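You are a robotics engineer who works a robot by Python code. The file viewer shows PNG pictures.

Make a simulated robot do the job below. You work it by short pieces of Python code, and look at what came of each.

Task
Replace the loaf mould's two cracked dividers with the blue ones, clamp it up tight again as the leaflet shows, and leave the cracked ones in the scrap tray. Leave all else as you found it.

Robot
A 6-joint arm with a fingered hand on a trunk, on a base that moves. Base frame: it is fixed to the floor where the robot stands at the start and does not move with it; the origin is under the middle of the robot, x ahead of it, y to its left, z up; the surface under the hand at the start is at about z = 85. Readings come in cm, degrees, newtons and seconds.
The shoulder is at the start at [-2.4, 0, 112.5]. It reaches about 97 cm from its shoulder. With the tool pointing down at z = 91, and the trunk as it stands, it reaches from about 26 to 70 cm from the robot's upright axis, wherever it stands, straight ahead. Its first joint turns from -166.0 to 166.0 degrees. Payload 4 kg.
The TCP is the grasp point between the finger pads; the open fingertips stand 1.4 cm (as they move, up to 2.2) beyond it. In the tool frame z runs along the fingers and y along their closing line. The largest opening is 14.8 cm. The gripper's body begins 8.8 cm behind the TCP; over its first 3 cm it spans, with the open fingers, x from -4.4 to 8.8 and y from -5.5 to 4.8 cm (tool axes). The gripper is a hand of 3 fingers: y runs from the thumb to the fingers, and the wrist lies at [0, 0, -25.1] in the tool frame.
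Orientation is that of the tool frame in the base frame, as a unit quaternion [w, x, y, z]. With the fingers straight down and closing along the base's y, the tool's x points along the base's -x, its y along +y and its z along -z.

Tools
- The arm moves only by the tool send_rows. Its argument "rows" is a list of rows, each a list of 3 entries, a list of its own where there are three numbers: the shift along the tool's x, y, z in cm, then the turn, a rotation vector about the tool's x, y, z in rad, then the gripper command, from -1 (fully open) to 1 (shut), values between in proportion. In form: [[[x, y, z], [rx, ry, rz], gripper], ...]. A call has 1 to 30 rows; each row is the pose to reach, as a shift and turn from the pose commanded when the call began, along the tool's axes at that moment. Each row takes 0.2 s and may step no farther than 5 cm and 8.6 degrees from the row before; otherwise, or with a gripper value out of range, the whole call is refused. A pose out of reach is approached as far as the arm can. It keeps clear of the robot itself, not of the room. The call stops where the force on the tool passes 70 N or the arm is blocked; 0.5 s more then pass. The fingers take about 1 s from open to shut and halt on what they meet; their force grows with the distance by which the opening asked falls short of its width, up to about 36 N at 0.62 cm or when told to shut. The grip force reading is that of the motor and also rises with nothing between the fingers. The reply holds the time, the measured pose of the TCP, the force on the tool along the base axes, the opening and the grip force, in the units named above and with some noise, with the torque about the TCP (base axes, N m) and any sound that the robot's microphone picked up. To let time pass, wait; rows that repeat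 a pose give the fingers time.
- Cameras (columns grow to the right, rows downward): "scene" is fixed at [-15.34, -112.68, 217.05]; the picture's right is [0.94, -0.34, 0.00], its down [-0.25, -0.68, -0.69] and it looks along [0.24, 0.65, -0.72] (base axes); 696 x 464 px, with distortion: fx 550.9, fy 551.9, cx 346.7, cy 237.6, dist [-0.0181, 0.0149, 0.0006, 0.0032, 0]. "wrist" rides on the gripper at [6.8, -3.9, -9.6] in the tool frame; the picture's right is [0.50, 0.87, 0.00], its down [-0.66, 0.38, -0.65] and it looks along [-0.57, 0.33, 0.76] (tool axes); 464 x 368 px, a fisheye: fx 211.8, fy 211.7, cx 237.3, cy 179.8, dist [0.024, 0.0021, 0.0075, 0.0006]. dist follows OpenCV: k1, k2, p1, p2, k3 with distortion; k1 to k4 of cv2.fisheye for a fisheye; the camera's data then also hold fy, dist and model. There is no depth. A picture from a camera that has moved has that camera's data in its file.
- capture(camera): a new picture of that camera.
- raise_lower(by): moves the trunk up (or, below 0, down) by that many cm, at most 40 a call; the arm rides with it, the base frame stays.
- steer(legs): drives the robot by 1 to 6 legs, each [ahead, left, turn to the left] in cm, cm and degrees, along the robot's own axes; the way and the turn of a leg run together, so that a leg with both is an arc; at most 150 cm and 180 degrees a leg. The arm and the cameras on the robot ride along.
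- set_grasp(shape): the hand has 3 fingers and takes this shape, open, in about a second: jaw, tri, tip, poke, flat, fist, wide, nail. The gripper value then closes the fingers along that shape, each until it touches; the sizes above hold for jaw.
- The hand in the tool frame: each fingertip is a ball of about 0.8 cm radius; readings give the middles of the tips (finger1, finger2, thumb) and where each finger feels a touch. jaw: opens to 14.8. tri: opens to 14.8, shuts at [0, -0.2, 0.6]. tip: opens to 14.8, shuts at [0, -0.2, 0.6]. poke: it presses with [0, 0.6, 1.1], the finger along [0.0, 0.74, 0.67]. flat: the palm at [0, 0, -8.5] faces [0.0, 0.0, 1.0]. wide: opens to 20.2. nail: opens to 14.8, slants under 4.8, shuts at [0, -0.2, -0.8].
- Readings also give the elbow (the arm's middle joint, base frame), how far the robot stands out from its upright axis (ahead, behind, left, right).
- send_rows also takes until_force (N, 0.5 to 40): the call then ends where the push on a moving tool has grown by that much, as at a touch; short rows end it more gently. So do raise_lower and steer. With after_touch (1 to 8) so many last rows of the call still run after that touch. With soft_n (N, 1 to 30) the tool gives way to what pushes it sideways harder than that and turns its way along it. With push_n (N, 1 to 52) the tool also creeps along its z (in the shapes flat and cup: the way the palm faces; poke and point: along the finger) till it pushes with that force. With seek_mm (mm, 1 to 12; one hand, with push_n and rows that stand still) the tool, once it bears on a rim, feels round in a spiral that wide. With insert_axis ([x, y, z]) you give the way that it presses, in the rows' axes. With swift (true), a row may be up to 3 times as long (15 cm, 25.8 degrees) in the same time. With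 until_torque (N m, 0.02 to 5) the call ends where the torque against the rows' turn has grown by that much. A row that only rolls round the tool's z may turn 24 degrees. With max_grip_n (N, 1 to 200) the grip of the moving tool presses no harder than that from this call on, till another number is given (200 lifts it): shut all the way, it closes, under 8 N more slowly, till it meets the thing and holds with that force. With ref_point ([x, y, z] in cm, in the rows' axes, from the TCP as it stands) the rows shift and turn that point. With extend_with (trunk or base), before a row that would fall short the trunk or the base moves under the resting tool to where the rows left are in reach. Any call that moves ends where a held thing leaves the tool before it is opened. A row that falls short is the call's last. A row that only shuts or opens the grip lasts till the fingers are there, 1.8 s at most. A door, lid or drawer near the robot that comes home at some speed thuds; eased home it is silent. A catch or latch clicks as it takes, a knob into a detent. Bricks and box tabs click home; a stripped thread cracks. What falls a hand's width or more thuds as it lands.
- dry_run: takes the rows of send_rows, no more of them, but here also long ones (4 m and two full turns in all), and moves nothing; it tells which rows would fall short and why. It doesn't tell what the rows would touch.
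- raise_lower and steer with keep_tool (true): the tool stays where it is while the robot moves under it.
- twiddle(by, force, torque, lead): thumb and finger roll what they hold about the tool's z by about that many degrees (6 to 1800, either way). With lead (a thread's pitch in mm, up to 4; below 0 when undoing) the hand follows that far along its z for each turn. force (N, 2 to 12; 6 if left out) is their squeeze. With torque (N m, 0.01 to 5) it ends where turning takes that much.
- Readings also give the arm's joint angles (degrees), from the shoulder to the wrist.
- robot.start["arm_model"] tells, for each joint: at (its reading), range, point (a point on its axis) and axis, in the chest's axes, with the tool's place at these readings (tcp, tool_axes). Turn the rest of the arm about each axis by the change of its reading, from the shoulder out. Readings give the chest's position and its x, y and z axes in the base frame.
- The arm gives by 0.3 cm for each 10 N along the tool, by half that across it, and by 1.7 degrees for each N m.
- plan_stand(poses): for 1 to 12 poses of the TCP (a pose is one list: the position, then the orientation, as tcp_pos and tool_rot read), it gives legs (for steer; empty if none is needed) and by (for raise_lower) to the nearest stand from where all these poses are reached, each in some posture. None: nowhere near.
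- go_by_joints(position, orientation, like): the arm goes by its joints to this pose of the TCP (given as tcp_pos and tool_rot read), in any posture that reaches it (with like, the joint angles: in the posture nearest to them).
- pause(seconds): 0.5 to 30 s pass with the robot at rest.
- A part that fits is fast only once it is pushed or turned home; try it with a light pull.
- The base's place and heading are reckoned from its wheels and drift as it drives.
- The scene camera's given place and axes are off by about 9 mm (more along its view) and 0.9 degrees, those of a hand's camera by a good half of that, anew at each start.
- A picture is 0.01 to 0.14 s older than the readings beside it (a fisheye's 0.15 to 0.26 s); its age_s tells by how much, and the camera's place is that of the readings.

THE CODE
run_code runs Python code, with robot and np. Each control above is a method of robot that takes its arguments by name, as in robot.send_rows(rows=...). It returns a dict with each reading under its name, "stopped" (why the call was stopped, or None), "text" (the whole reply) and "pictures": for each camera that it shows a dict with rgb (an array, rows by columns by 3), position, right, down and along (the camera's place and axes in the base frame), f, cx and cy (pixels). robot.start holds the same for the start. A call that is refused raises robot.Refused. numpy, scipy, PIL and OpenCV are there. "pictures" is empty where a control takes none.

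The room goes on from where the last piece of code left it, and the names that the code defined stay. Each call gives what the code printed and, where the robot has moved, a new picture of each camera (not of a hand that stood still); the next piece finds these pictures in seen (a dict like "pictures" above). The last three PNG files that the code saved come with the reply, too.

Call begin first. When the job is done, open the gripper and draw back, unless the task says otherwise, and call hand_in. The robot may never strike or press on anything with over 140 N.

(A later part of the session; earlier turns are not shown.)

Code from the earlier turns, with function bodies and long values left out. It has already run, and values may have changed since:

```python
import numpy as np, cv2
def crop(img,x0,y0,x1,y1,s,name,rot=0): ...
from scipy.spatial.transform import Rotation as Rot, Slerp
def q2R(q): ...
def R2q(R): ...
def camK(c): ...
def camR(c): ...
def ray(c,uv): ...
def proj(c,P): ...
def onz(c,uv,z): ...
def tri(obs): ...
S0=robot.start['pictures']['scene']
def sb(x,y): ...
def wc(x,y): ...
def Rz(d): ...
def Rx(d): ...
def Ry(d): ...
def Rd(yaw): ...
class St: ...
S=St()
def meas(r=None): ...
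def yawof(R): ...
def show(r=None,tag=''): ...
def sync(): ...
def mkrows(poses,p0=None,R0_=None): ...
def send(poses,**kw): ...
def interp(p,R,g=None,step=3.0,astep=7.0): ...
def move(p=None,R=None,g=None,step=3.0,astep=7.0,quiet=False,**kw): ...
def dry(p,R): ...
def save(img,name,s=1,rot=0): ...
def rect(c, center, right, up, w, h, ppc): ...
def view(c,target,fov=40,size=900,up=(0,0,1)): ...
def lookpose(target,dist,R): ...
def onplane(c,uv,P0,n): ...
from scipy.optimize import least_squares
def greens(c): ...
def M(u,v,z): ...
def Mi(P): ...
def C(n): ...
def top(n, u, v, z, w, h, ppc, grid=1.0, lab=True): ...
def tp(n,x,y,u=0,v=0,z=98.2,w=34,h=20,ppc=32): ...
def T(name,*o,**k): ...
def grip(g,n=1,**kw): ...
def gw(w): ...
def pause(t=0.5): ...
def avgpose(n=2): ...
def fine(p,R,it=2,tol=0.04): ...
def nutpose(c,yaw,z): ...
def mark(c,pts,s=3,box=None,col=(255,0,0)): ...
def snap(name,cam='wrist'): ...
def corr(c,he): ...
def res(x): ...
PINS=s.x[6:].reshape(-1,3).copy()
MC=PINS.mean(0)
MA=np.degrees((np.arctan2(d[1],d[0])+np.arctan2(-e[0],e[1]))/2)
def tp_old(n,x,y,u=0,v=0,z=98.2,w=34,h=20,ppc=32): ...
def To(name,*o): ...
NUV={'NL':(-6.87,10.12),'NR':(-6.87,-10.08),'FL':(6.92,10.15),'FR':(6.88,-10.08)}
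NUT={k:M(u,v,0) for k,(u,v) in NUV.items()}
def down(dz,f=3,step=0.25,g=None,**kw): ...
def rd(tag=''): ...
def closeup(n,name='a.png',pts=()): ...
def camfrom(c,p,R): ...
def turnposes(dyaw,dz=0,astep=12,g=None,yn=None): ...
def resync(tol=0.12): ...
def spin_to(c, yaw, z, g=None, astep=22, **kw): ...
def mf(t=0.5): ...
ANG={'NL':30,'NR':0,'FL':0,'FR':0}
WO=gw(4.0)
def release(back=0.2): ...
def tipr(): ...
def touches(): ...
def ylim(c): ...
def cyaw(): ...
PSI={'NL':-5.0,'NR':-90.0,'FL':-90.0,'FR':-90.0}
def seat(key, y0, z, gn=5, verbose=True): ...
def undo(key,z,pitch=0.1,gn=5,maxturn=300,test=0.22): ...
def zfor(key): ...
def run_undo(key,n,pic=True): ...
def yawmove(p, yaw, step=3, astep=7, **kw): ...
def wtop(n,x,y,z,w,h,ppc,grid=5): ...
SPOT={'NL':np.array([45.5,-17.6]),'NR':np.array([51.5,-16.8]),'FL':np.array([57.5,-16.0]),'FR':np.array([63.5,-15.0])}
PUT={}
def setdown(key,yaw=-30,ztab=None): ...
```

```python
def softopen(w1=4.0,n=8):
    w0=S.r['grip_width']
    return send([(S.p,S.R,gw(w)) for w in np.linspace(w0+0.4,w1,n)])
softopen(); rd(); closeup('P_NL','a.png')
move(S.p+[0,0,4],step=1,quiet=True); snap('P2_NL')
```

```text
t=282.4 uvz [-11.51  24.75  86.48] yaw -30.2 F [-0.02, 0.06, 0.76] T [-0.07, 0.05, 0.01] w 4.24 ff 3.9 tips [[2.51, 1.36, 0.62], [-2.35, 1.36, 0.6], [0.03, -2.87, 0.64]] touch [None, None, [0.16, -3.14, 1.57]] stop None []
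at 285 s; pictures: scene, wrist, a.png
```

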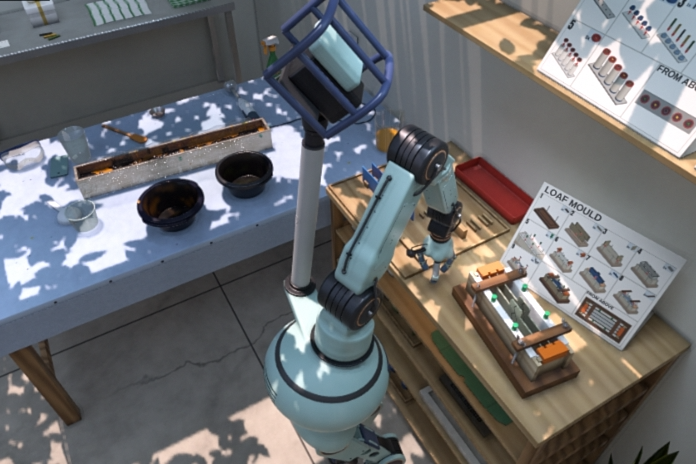

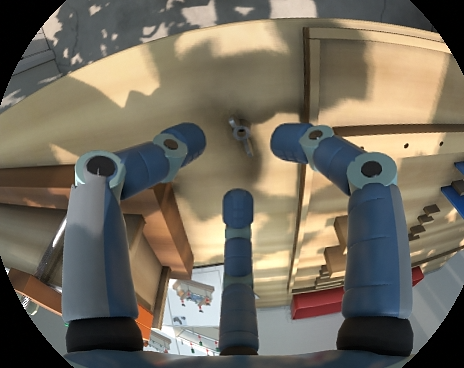

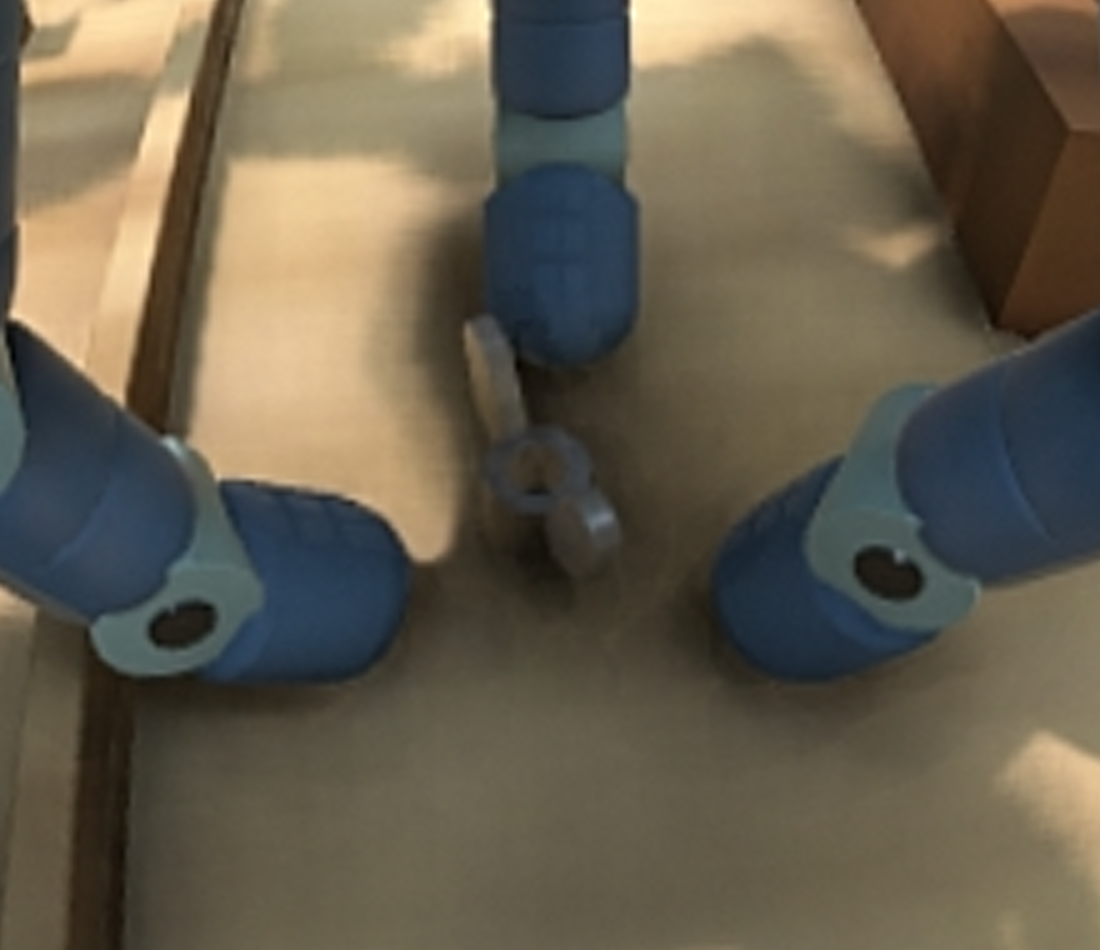

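```python
move([S.p[0],S.p[1],105],step=2.5,quiet=True)
ims=[]
for key in ('FL','FR','NR'):
    row=[]
    for yaw in ((-30,-210) if key!='FR' else (-210,-30)):
        yawmove(NUT[key]+[0,0,103.0],yaw); snap('V_%s_%d'%(key,-yaw))
    ims.append(np.hstack([top('V_%s_%d'%(key,y),*NUV[key],98.75,4,4,80,grid=0.5,lab=False) for y in (30,210)]))
    for k in (0,1): cv2.drawMarker(ims[-1],(160+320*k,160),(0,255,0),cv2.MARKER_CROSS,12)
save(np.vstack(ims),'a.png')
```

```text
at 311 s; pictures: scene, wrist, a.png
```

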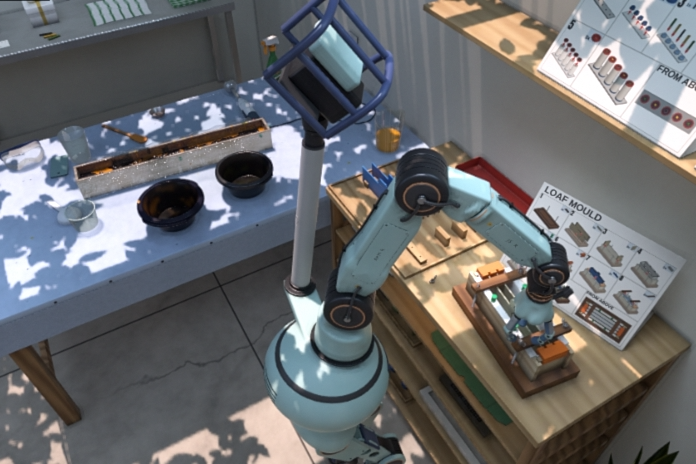

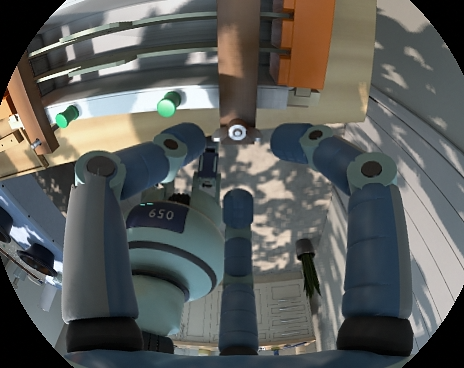

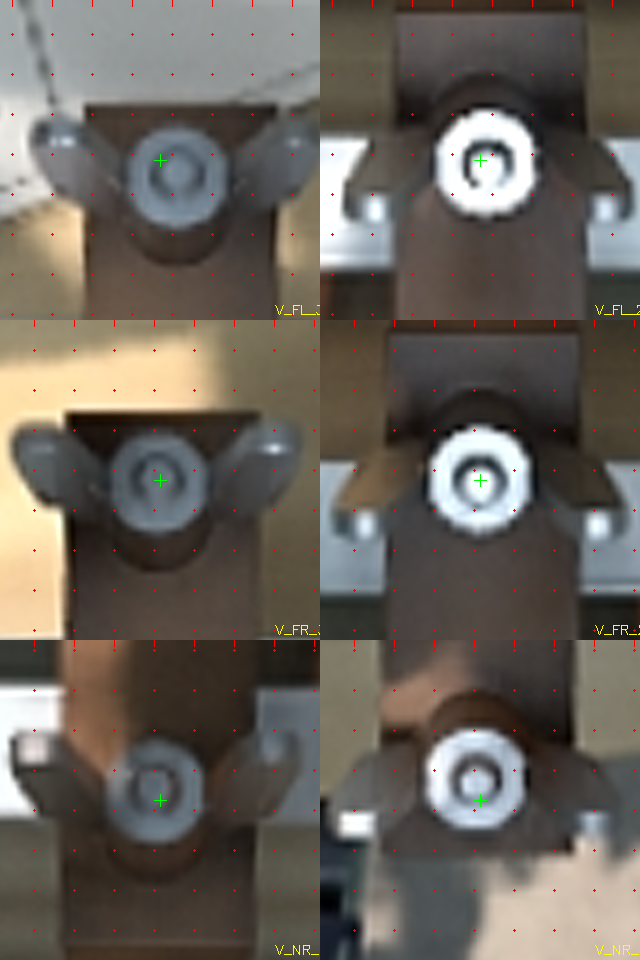

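```python
NUV.update({'FL':(6.82,10.02),'FR':(6.87,-10.06),'NR':(-6.74,-10.03)}); NUT={k:M(u,v,0) for k,(u,v) in NUV.items()}
def approach(key,yaw,z):
    c=NUT[key]
    yawmove(c+[0,0,103.0],yaw); p,R=nutpose(c,MA+yaw,101.4); move(p,R,g=WO,quiet=True); resync(0.1); move(p,R,quiet=True)
    r=down(101.4-z,4,0.2)
    if r['stopped']: rd('approach stop')
    return r
def mT(n=6):
    return np.mean([pause(0.5)['torque'] for i in range(n)],0)
approach('NR',-90,99.66)
y0=seat('NR',-90,99.66,gn=7); print(mT().round(3)*100)
for i in range(8):
    r=send(turnposes(5,0,2.5),until_torque=0.3); print(round(cyaw(),1),(mT(4)*100).round(1),S.r['mean force'],tipr())
closeup('tmp','a.png')
```

```text
seat yaw -90 r [1.05 0.97 1.37] F [ 1.08 -2.19  1.01] w 1.08 touch [[0.58, 0.07, 0.68], [-0.48, 0.04, 0.82], [0.01, -0.8, 0.84]]
[-2.2 -0.3 -1.3]
-85.0 [-2.5  1.8 -0.5] [1.88, -4.01, 2.65] [1.1  0.94 1.11]
-80.0 [-5.8  2.2 -2. ] [2.79, -2.3, 5.02] [1.02 0.7  1.01]
-75.0 [-2.2  1.8 -3.8] [2.29, -0.28, 5.87] [0.81 0.61 0.94]
-70.0 [-3.   3.8 -3.2] [2.41, 0.04, 7.58] [0.77 0.65 0.94]
-65.0 [-3.8  2.5 -2.8] [2.64, -0.56, 7.72] [0.81 0.64 0.79]
-60.0 [ 2.8 -1.2 -3.5] [3.3, 1.39, 7.21] [0.81 0.64 0.79]
-55.0 [-1.2 -2.  -6. ] [3.47, 1.81, 7.57] [0.87 0.64 0.79]
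-50.0 [ 0.2  1.  -4.5] [3.1, 2.35, 7.41] [0.87 0.64 0.79]
at 348 s; pictures: scene, wrist, a.png
```

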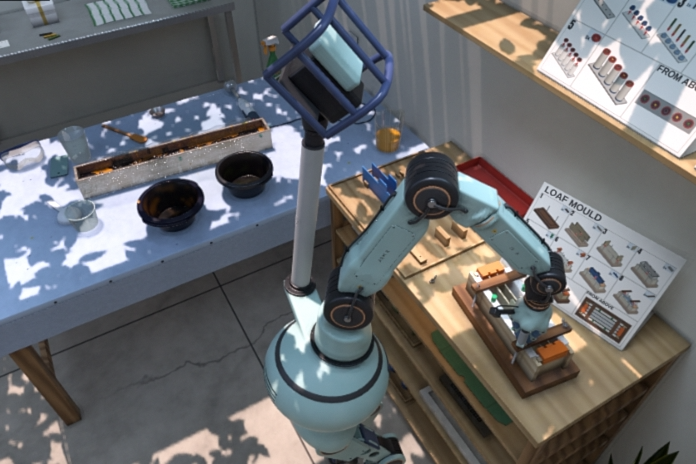

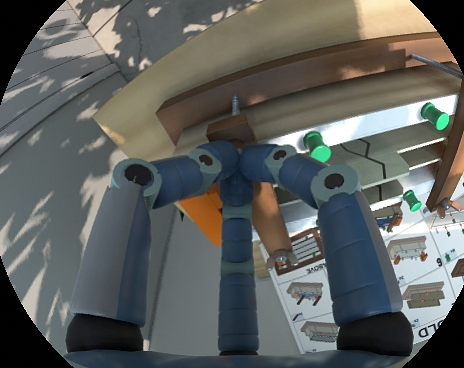

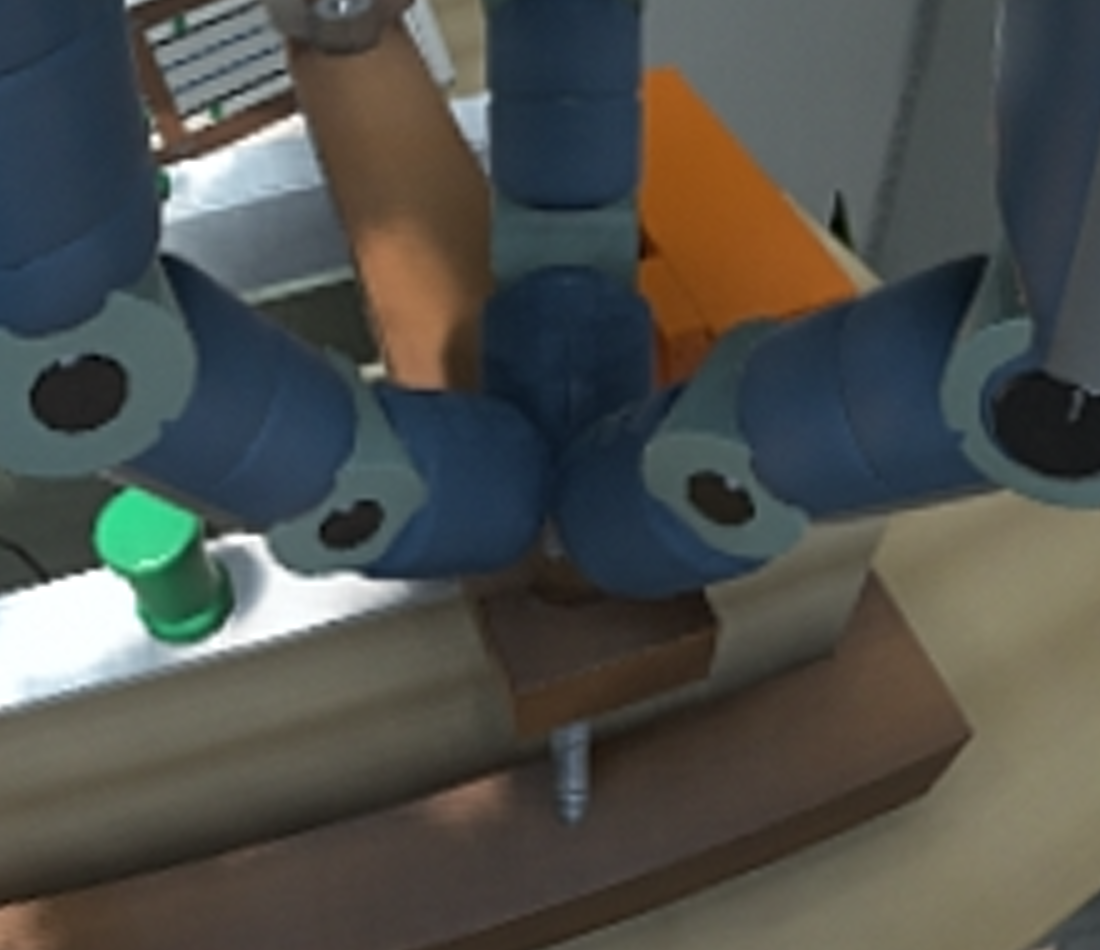

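```python
rd()
grip(WO); rd(); closeup('tmp','a.png')
save(top('tmp',*NUV['NR'],99.55,5,5,80),'b.png')
```

```text
t=348.0 uvz [ -6.57  -9.84 100.  ] yaw -50.2 F [3.17, 2.24, 7.18] T [-0.01, 0.01, -0.05] w 0.7 ff 6.5 tips [[0.49, 0.72, 0.41], [-0.6, 0.23, 0.55], [-0.06, -0.79, 0.38]] touch [[0.43, 0.27, 0.67], [-0.34, 0.18, 1.0], [-0.04, -0.79, 1.22]] stop None []
 t=350.1 uvz [ -6.53  -9.81 100.05] yaw -50.2 F [0.48, 0.26, -0.21] T [-0.03, 0.01, -0.03] w 4.2 ff 0.0 tips [[2.62, 1.57, 0.59], [-2.34, 1.38, 0.61], [0.07, -2.86, 0.57]] touch None stop None []
at 351 s; pictures: scene, wrist, a.png, b.png
```

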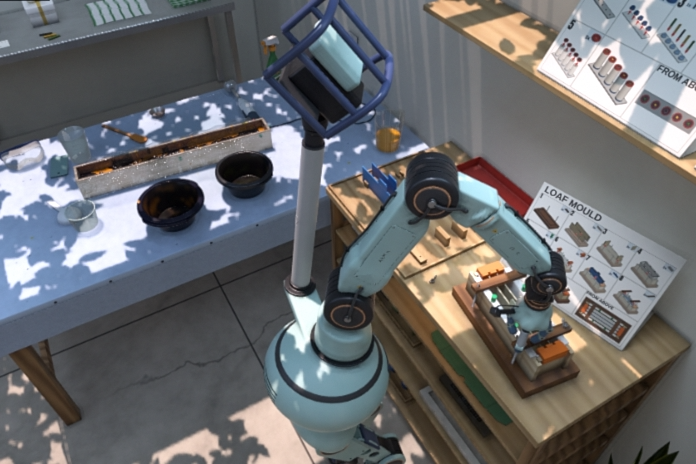

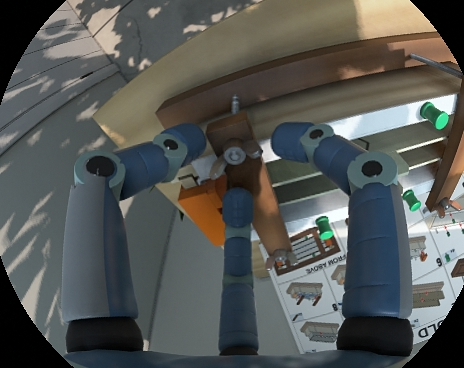

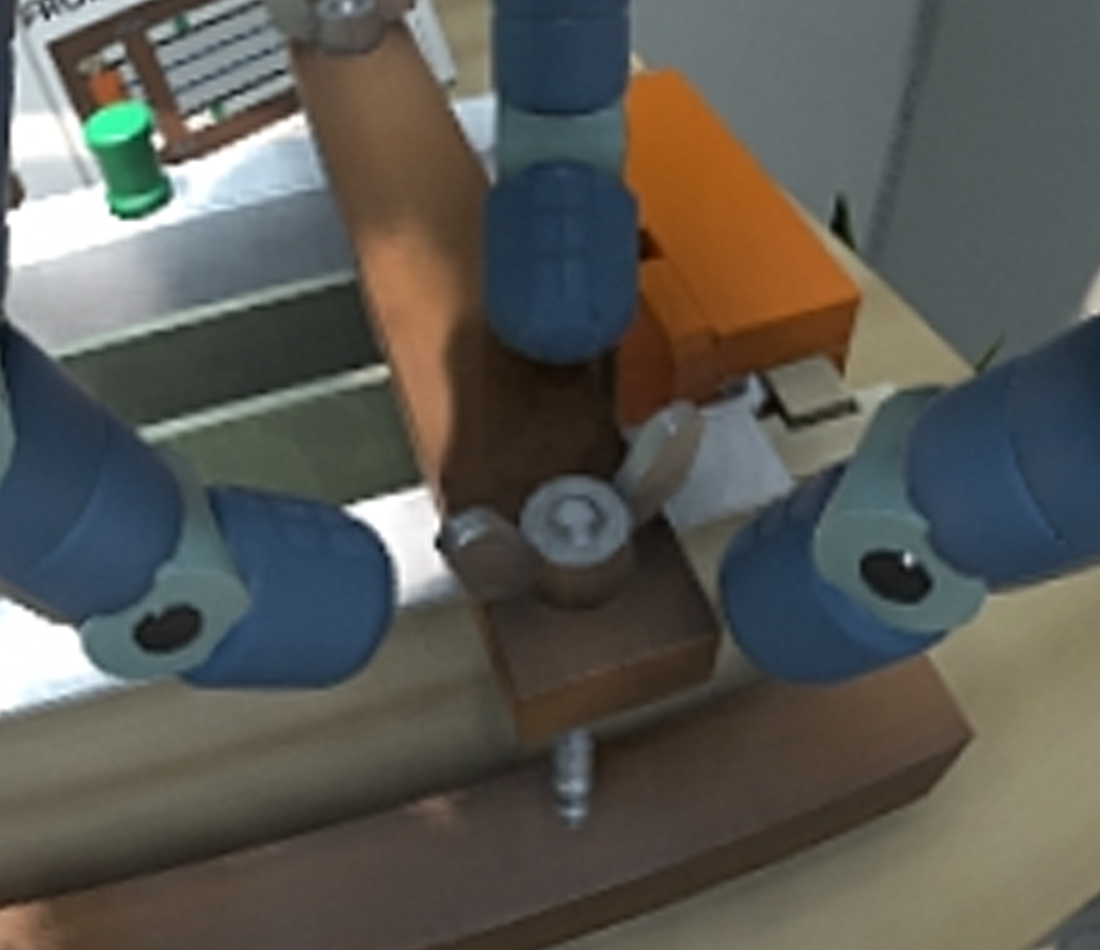

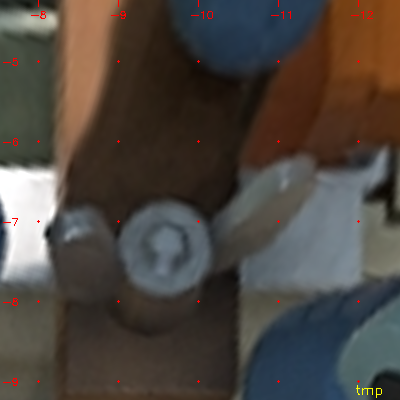

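```python
PSI['NR']=-76; ANG['NR']=14
resync(0.1)
def undo(key,z,pitch=0.1,gn=5,maxturn=300,test=0.22):
    c=NUT[key]; lo,hi=ylim(c)
    y0=PSI[key]+60*np.ceil((lo+5-PSI[key])/60)
    y0=seat(key,y0,z,gn)
    if y0 is None: return None
    d=min(hi-y0,maxturn)
    r=send(turnposes(d,pitch*d/360,15),until_torque=0.25); F1=mf(); T1=S.r['torque']; z1=meas()[0][2]; r1=tipr()
    if r['stopped']: rd('STOP'); return None
    ANG[key]+=d-15; PSI[key]=y0+d-15
    move(S.p+[0,0,test],quiet=True); F2=mf(1.0); S.lift=test
    if F2[2]>-1.5:
        move(S.p+[0,0,0.15],quiet=True); F3=mf(1.0); S.lift+=0.15; print('   more',F3); F2=F3 if F3[2]<F2[2] or F2[2]>-1.0 or F3[2]>-0.6 else F2
    print(key,'ang %.0f'%ANG[key],'F1',F1,'Tz',T1[2],'r',r1,'pull',F2,'z %.2f %.2f'%(z1,meas()[0][2]),'touch z',[None if a is None else a[2] for a in touches()], [l for l in r['text'].split('\n') if 'sound' in l or 'hear' in l])
    return F2[2]
def run_undo(key,n,pic=True):
    ims=[]; f=None
    for i in range(n):
        f=undo(key,zfor(key))
        if f is None or (f>-0.9 and ANG[key]>1000): break
        release(S.lift)
        if pic: snap('tmp'); ims.append(mark(C('tmp'),[],3,(190,120,290,210)))
    if ims: save(np.hstack(ims[::-1]),'b.png',1,2)
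    if f is None or f>-0.9: closeup('tmp','a.png')
    return f
run_undo('NR',7)
```

```text
seat yaw -256 r [1.24 1.29 1.24] F [-0.36  0.25  3.86] w 1.05 touch [[0.89, 0.15, 0.49], [-0.88, 0.16, 0.59], [-0.05, -0.83, 1.06]]
   more [-1.96  1.67 -3.87]
NR ang 298 F1 [-1.48  3.1   3.47] Tz -0.05 r [1.24 1.29 1.24] pull [-1.96  1.67 -3.87] z 99.57 99.79 touch z [0.61, 0.49, 0.72] []
  seat yaw -272 r [3.15 0.23 1.1 ] F [ 1.19 10.85 -0.15] w 0.94 touch [[2.48, 1.17, 0.55], None, [0.4, -1.31, 0.93]]
  seat yaw -237 r [2.84 0.66 0.62] F [ 1.09 -3.15 -0.16] w 0.96 touch [[2.03, 1.19, 0.73], None, None]
  seat yaw -207 r [1.99 0.79 0.45] F [2.03 1.22 0.3 ] w 0.18 touch [[1.32, 0.94, 0.62], None, None]
  seat yaw -183 r [1.51 0.8  0.45] F [ 1.98 -0.78 -0.65] w 0.31 touch [[0.81, 0.53, 0.49], None, None]
STOP t=399.7 uvz [ -7.42 -10.12 100.1 ] yaw -65.0 F [-7.9, -3.72, 2.51] T [-0.03, -0.03, -0.13] w 0.01 ff 4.6 tips [[0.48, 0.32, 0.49], [-0.66, -0.18, 0.59], [-0.06, -0.95, 0.76]] touch None stop None []
at 400 s; pictures: scene, wrist, b.png, a.png
```

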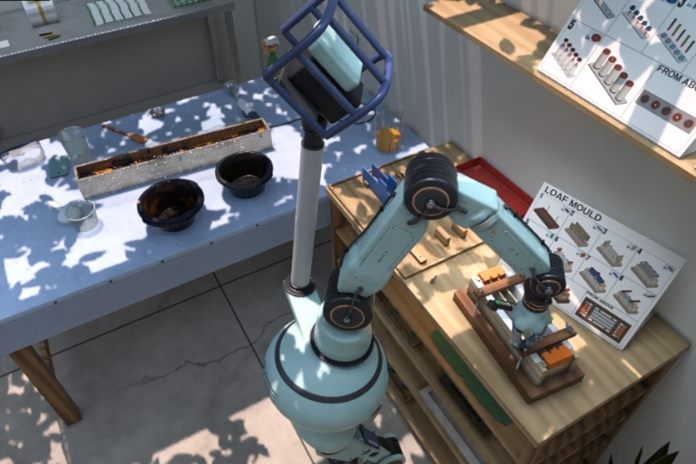

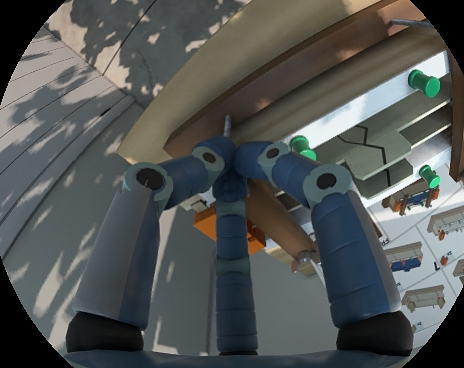

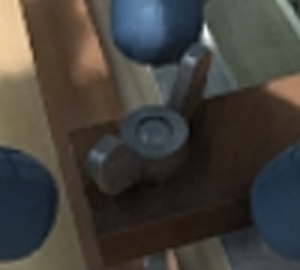

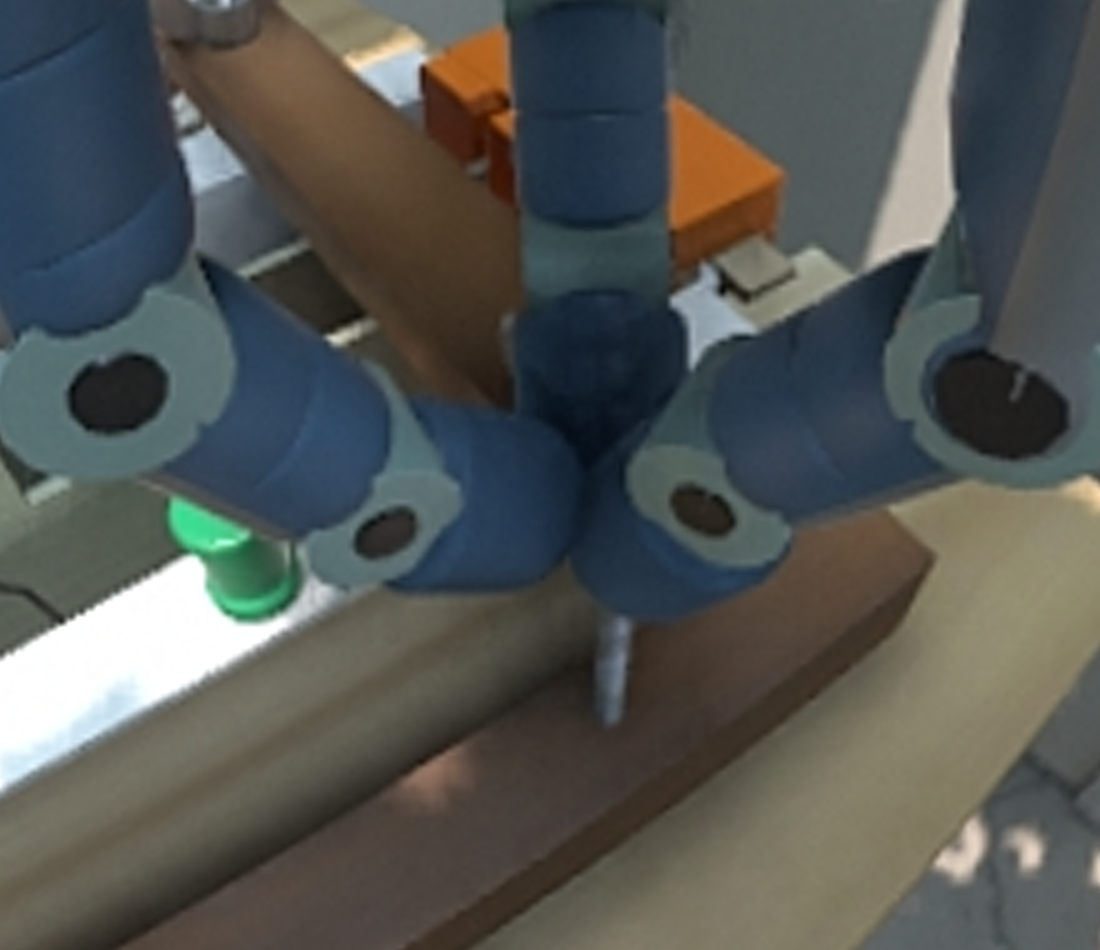

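```python
print(S.r['text'])
grip(WO); rd(); sync()
move(S.p+[0,0,4],step=0.5,quiet=True,until_force=6); rd()
closeup('E1','a.png')
save(np.hstack([cv2.resize(a['rgb'][240:420,430:610],None,fx=4,fy=4,interpolation=cv2.INTER_CUBIC) for a in (S0,robot.capture(camera='scene')['pictures']['scene'])]),'b.png')
print(ylim(NUT['NR']))
```

```text
clock: 400.2
tcp_pos: [50.85, -52.51, 100.1]
tool_rot: [-0.006, 0.522, 0.853, -0.002]
contact_force: [-7.2, -4.6, 4.1]
mean force: [-7.81, -4.06, 2.79]
torque: [0.01, 0.0, -0.17]
grip_width: 0.01
finger_force: 5.3
shape: tip
fingertips: [[0.48, 0.32, 0.49], [-0.66, -0.18, 0.59], [-0.06, -0.95, 0.76]]
joint angles: [26.2, 11.7, 0.0, 116.4, 4.5, 46.1, -56.0]
elbow: [27.23, -39.55, 146.8]
trunk travel left (down, up): [-27.5, 4.2]
robot x, y, heading: [14.99, -34.76, 0.3]
stands out: [42.0, 27.9, 35.6, 26.0]
chest position: [9.43, -34.73, 112.96]
chest axes: [[0.9913, 0.0044, -0.1312], [-0.0044, 1.0, 0.0003], [0.1312, 0.0003, 0.9914]]
 t=402.7 uvz [ -8.08 -10.02 100.29] yaw -65.0 F [-6.6, -0.23, 1.56] T [-0.06, 0.03, -0.16] w 4.09 ff 0.0 tips [[2.36, 1.36, 0.59], [-2.07, 0.67, 0.21], [-0.09, -2.89, 0.65]] touch [None, [-2.41, 1.46, 0.68], None] stop None []
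 t=404.8 uvz [ -7.27  -9.99 103.85] yaw -65.1 F [-0.3, 0.0, 0.6] T [0.02, 0.03, 0.0] w 4.03 ff 0.0 tips [[2.36, 1.36, 0.59], [-2.48, 1.39, 0.59], [-0.09, -2.89, 0.65]] touch None stop None []
(np.float64(-276.8264839739421), np.float64(43.1735160260579))
at 405 s; pictures: scene, wrist, a.png, b.png
```

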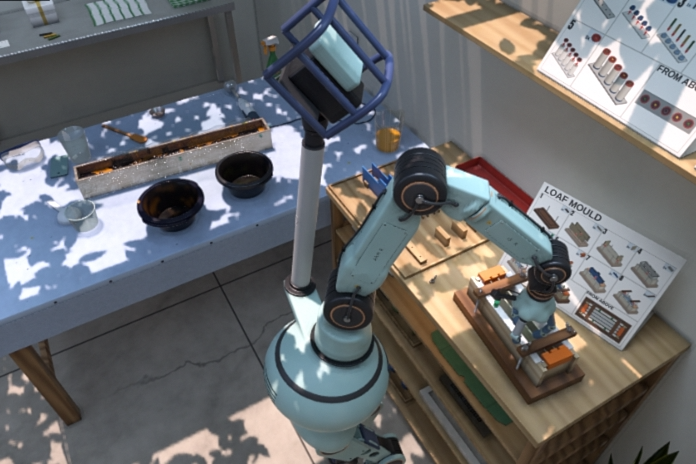

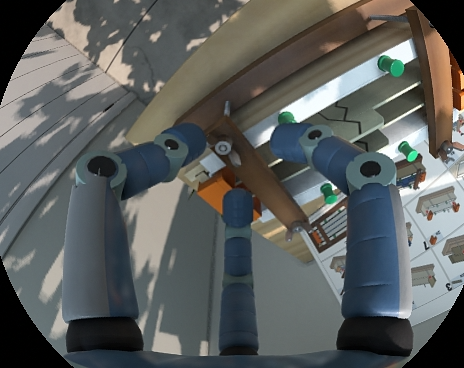

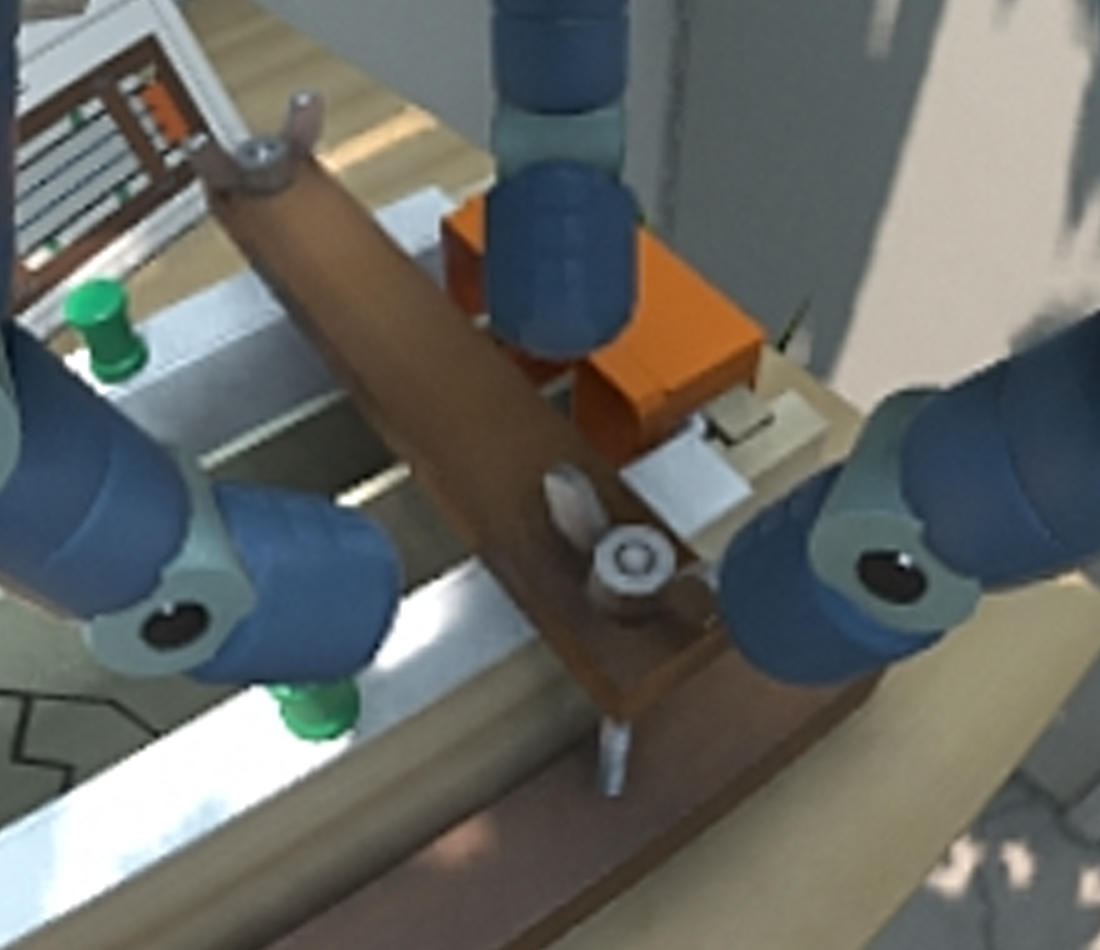

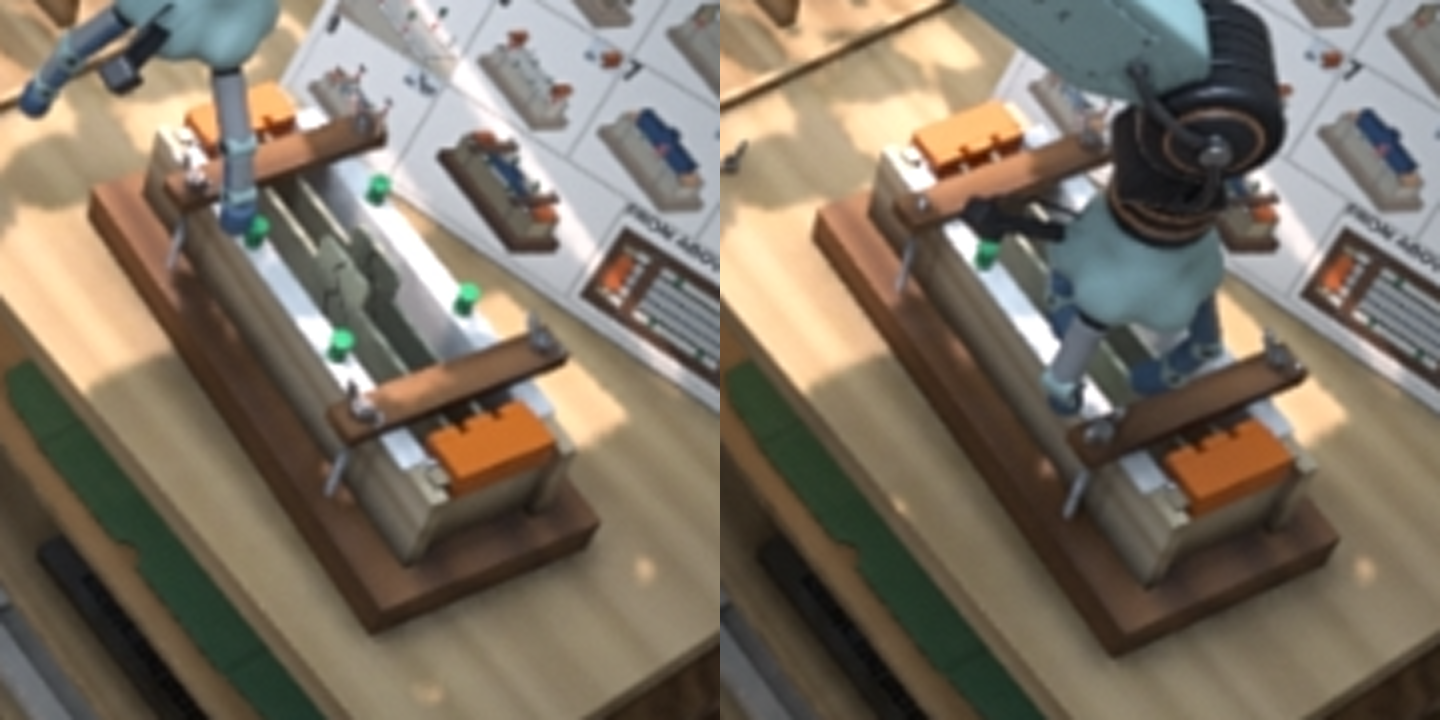

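```python
PINL=np.array([Mi(P) for P in PINS]); MC0,MA0=MC.copy(),MA
def locate(names,gate=25,apply=True):
    global MC,MA,NUT
    x=np.array([MC[0],MC[1],MA])
    def pw(x): return np.array([x[0],x[1],0])+PINL@Rz(x[2]).T
    for gt in (gate,6,3):
        O=[]
        for n in names:
            c=C(n); G=greens(c); uv=proj(c,pw(x))
            for j in range(4):
                if not G: continue
                d=[np.hypot(g[0]-uv[j,0],g[1]-uv[j,1]) for g in G]; i=int(np.argmin(d))
                if d[i]<gt: O.append((c,j,np.array(G[i][:2])))
        s=least_squares(lambda x:np.concatenate([proj(c,pw(x)[j])-uv for c,j,uv in O]),x,loss='soft_l1',f_scale=0.7); x=s.x
    print('mould',x,'shift',x-[MC[0],MC[1],MA],'n',len(O),'rms %.2f'%np.sqrt((s.fun**2).mean()))
    if apply:
        MC=np.array([x[0],x[1],0]); MA=x[2]; NUT={k:M(u,v,0) for k,(u,v) in NUV.items()}
    return x
def survey(tag):
    grip(-1); nm=[]
    seq=[(-30,(-3,0)),(-120,(0,4)),(-210,(3,0))]
    if cyaw()<-120: seq=seq[::-1]
    for yaw,(u,v) in seq:
        yawmove(M(u,v,105.5),yaw); n='%s_%d'%(tag,-yaw); snap(n); nm.append(n)
    return nm
move(S.p+[0,0,2],quiet=True)
nm=survey('S1'); locate(nm,40)
for n in nm: locate([n],apply=False)
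save(np.vstack([top(n,0,0,97.8,34,20,30) for n in (nm[0],nm[2])]),'a.png')
```

```text
mould [ 57.75 -43.8    3.45] shift [-0.16 -1.66  1.41] n 12 rms 0.68
mould [ 57.8  -43.82   3.25] shift [ 0.05 -0.03 -0.2 ] n 4 rms 0.30
mould [ 57.71 -43.88   3.54] shift [-0.04 -0.09  0.08] n 4 rms 0.25
mould [ 57.73 -43.7    3.32] shift [-0.02  0.1  -0.14] n 4 rms 0.47
at 416 s; pictures: scene, wrist, a.png
```

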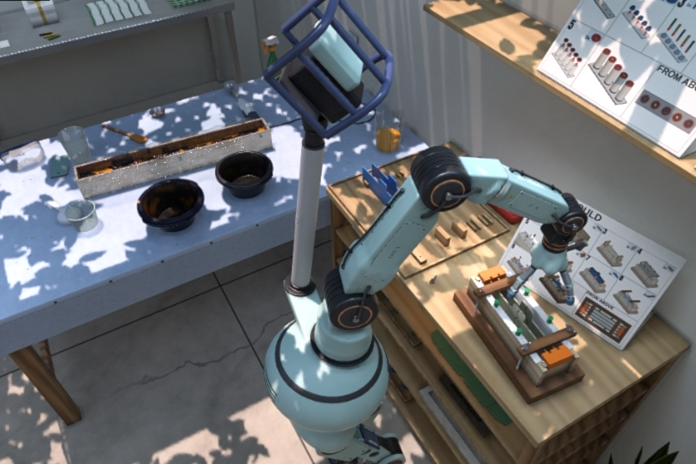

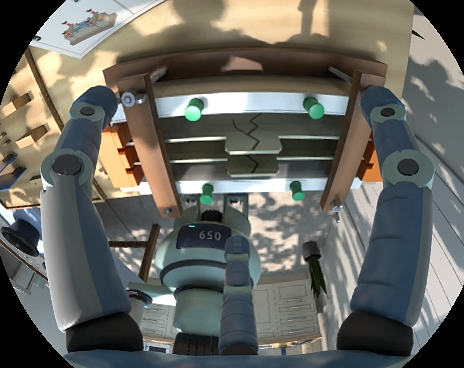

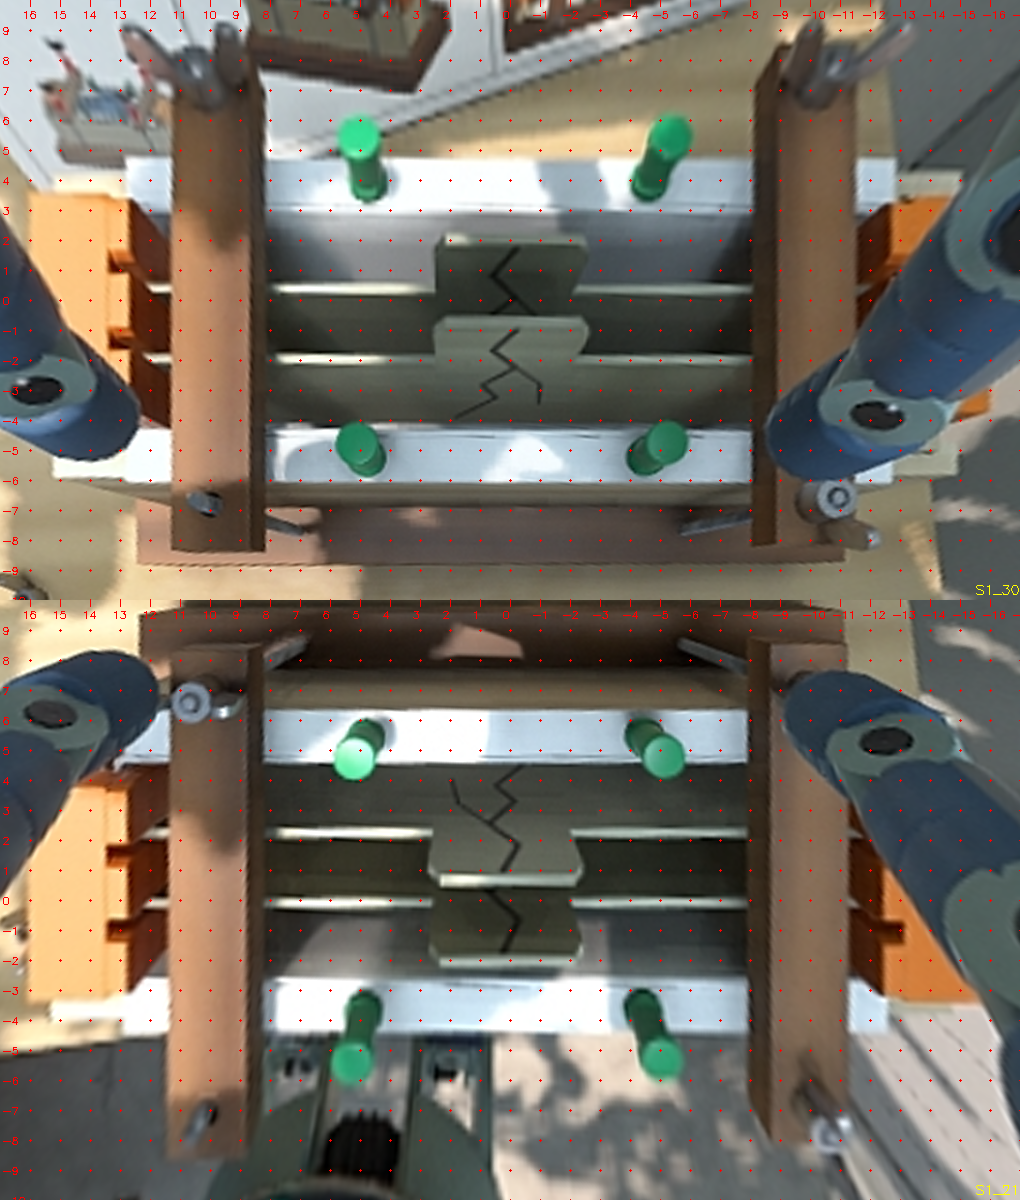

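```python
class Abort(Exception): pass
ZSPIN=100.35
def spin_to(c,yaw,z,g=None,astep=18):
    dy=yaw-cyaw()
    if abs(dy)>6:
        resync(0.15)
        p,R=nutpose(c,MA+cyaw(),max(ZSPIN,z+0.3,0)); move(p,R,g,quiet=True)
        r=send(turnposes(yaw-cyaw(),0,astep,g),until_torque=0.13)
        if r['stopped']: rd('spin stop'); raise Abort
        p,R=nutpose(c,MA+yaw,S.p[2]); move(p,R,g,quiet=True); resync(0.12)
    p,R=nutpose(c,MA+yaw,z)
    r=move(p,R,g,step=0.4,quiet=True,until_force=5)
    if r['stopped']: rd('settle stop'); raise Abort
    return r
def ylim(c):
    az=np.degrees(np.arctan2(c[1]+34.7,c[0]-12.5)); mid=az-92-MA
    return mid-157,mid+157
def seat(key,y0,z,gn=5,verbose=True):
    c=NUT[key]; lo,hi=ylim(c)
    for k in range(3):
        spin_to(c,y0,z); e,ea=resync(0.17)
        if np.linalg.norm(e)>0.17: spin_to(c,y0,z)
        grip(1.0,max_grip_n=gn); F0=mf(1.0); r=tipr(); i=int(np.argmax(r)); t=touches()
        if verbose: print('  seat yaw %.0f'%y0,'r',r,'F',F0,'w',S.r['grip_width'],'uvz',Mi(meas()[0]),'touch',[None if a is None else np.round(a,2).tolist() for a in t])
        if np.hypot(*F0[:2])>5.5 or r.max()>2.55 or r.min()<0.75:
            grip(WO); raise Abort
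        if r[i]<1.8: return y0
        a=np.degrees(np.arctan2(t[i][1],t[i][0])) if t[i] is not None else (30,150,270)[i]
        lam=(a+30)%60-30
        if abs(lam)<12: lam=np.sign(lam+1e-6)*14
        ANG[key]-=lam; y0=y0-lam
        if y0<lo: y0+=60
        if y0>hi: y0-=60
        grip(WO)
    raise Abort
def release(back=0.2):
    move(S.p-[0,0,back*0.6],quiet=True); grip(WO)
def zfor(key): return max(99.72,99.5+ANG[key]/3600)
grip(WO); yawmove(NUT['NR']+[0,0,103],-210); snap('tmp')
save(np.hstack([top(n,*NUV['NR'],99.6,5,5,80) for n in ('E1','tmp')]+[top('tmp',*NUV['NR'],98.83,5,5,80)]),'a.png')
```

```text
at 421 s; pictures: scene, wrist, a.png
```

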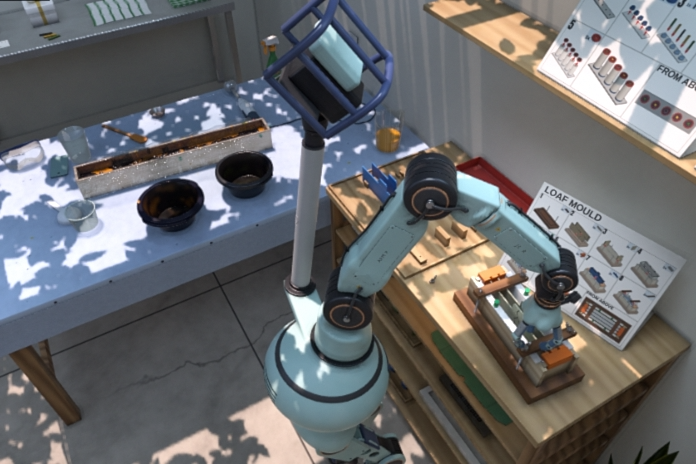

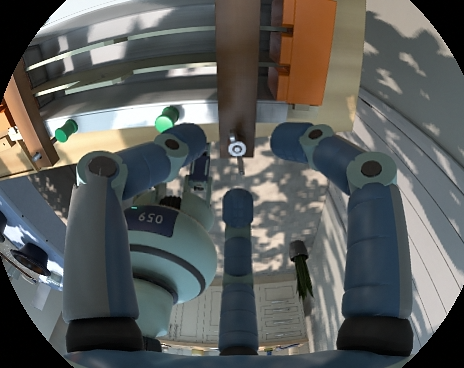

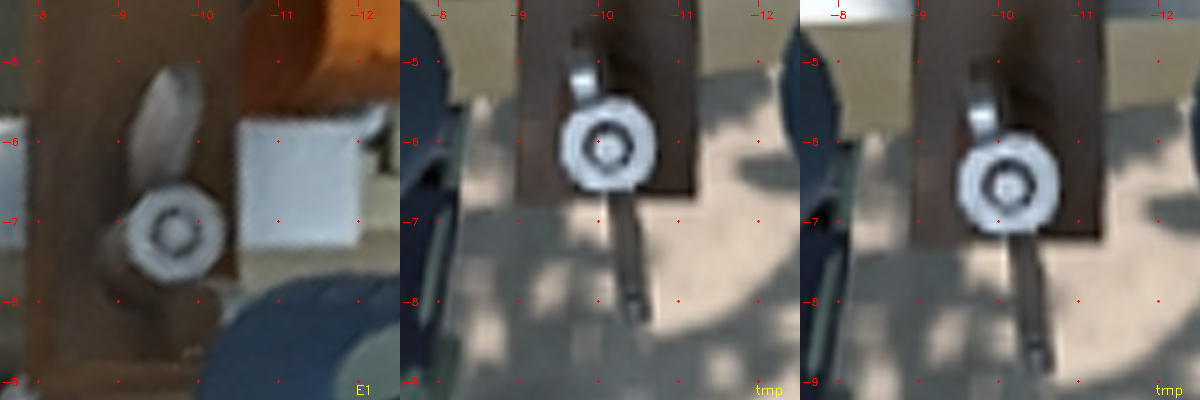

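```python
NUV['NR']=(-6.72,-10.08); NUT={k:M(u,v,0) for k,(u,v) in NUV.items()}
PSI['NR']=13; ANG['NR']=283
move(nutpose(NUT['NR'],MA-210,101.2)[0],quiet=True)
run_undo('NR',2)
```

```text
seat yaw -227 r [1.08 1.43 1.62] F [-0.97  0.5   0.08] w 1.47 uvz [ -6.85 -10.12  99.84] touch [[0.55, 0.15, 0.87], [-0.7, 0.86, 0.62], [0.61, -1.29, 0.5]]
   more [ 3.19  1.37 -1.66]
NR ang 530 F1 [1.46 0.77 2.79] Tz -0.01 r [0.79 1.32 1.34] pull [ 3.19  1.37 -1.66] z 100.08 100.27 touch z [1.28, 0.49, 0.44] []
  seat yaw -220 r [1.48 1.04 1.61] F [ 1.44 -0.29 -0.06] w 1.5 uvz [ -6.76 -10.09  99.87] touch [[0.86, 0.94, 0.55], [-0.5, 0.26, 0.69], [-0.55, -1.22, 0.6]]
   more [-0.67 -0.49 -0.5 ]
NR ang 770 F1 [ 0.34 -0.32  0.05] Tz -0.05 r [1.17 1.25 1.61] pull [-0.67 -0.49 -0.5 ] z 99.80 100.23 touch z [0.45, 1.22, 0.49] []
at 457 s; pictures: scene, wrist, b.png, a.png
```

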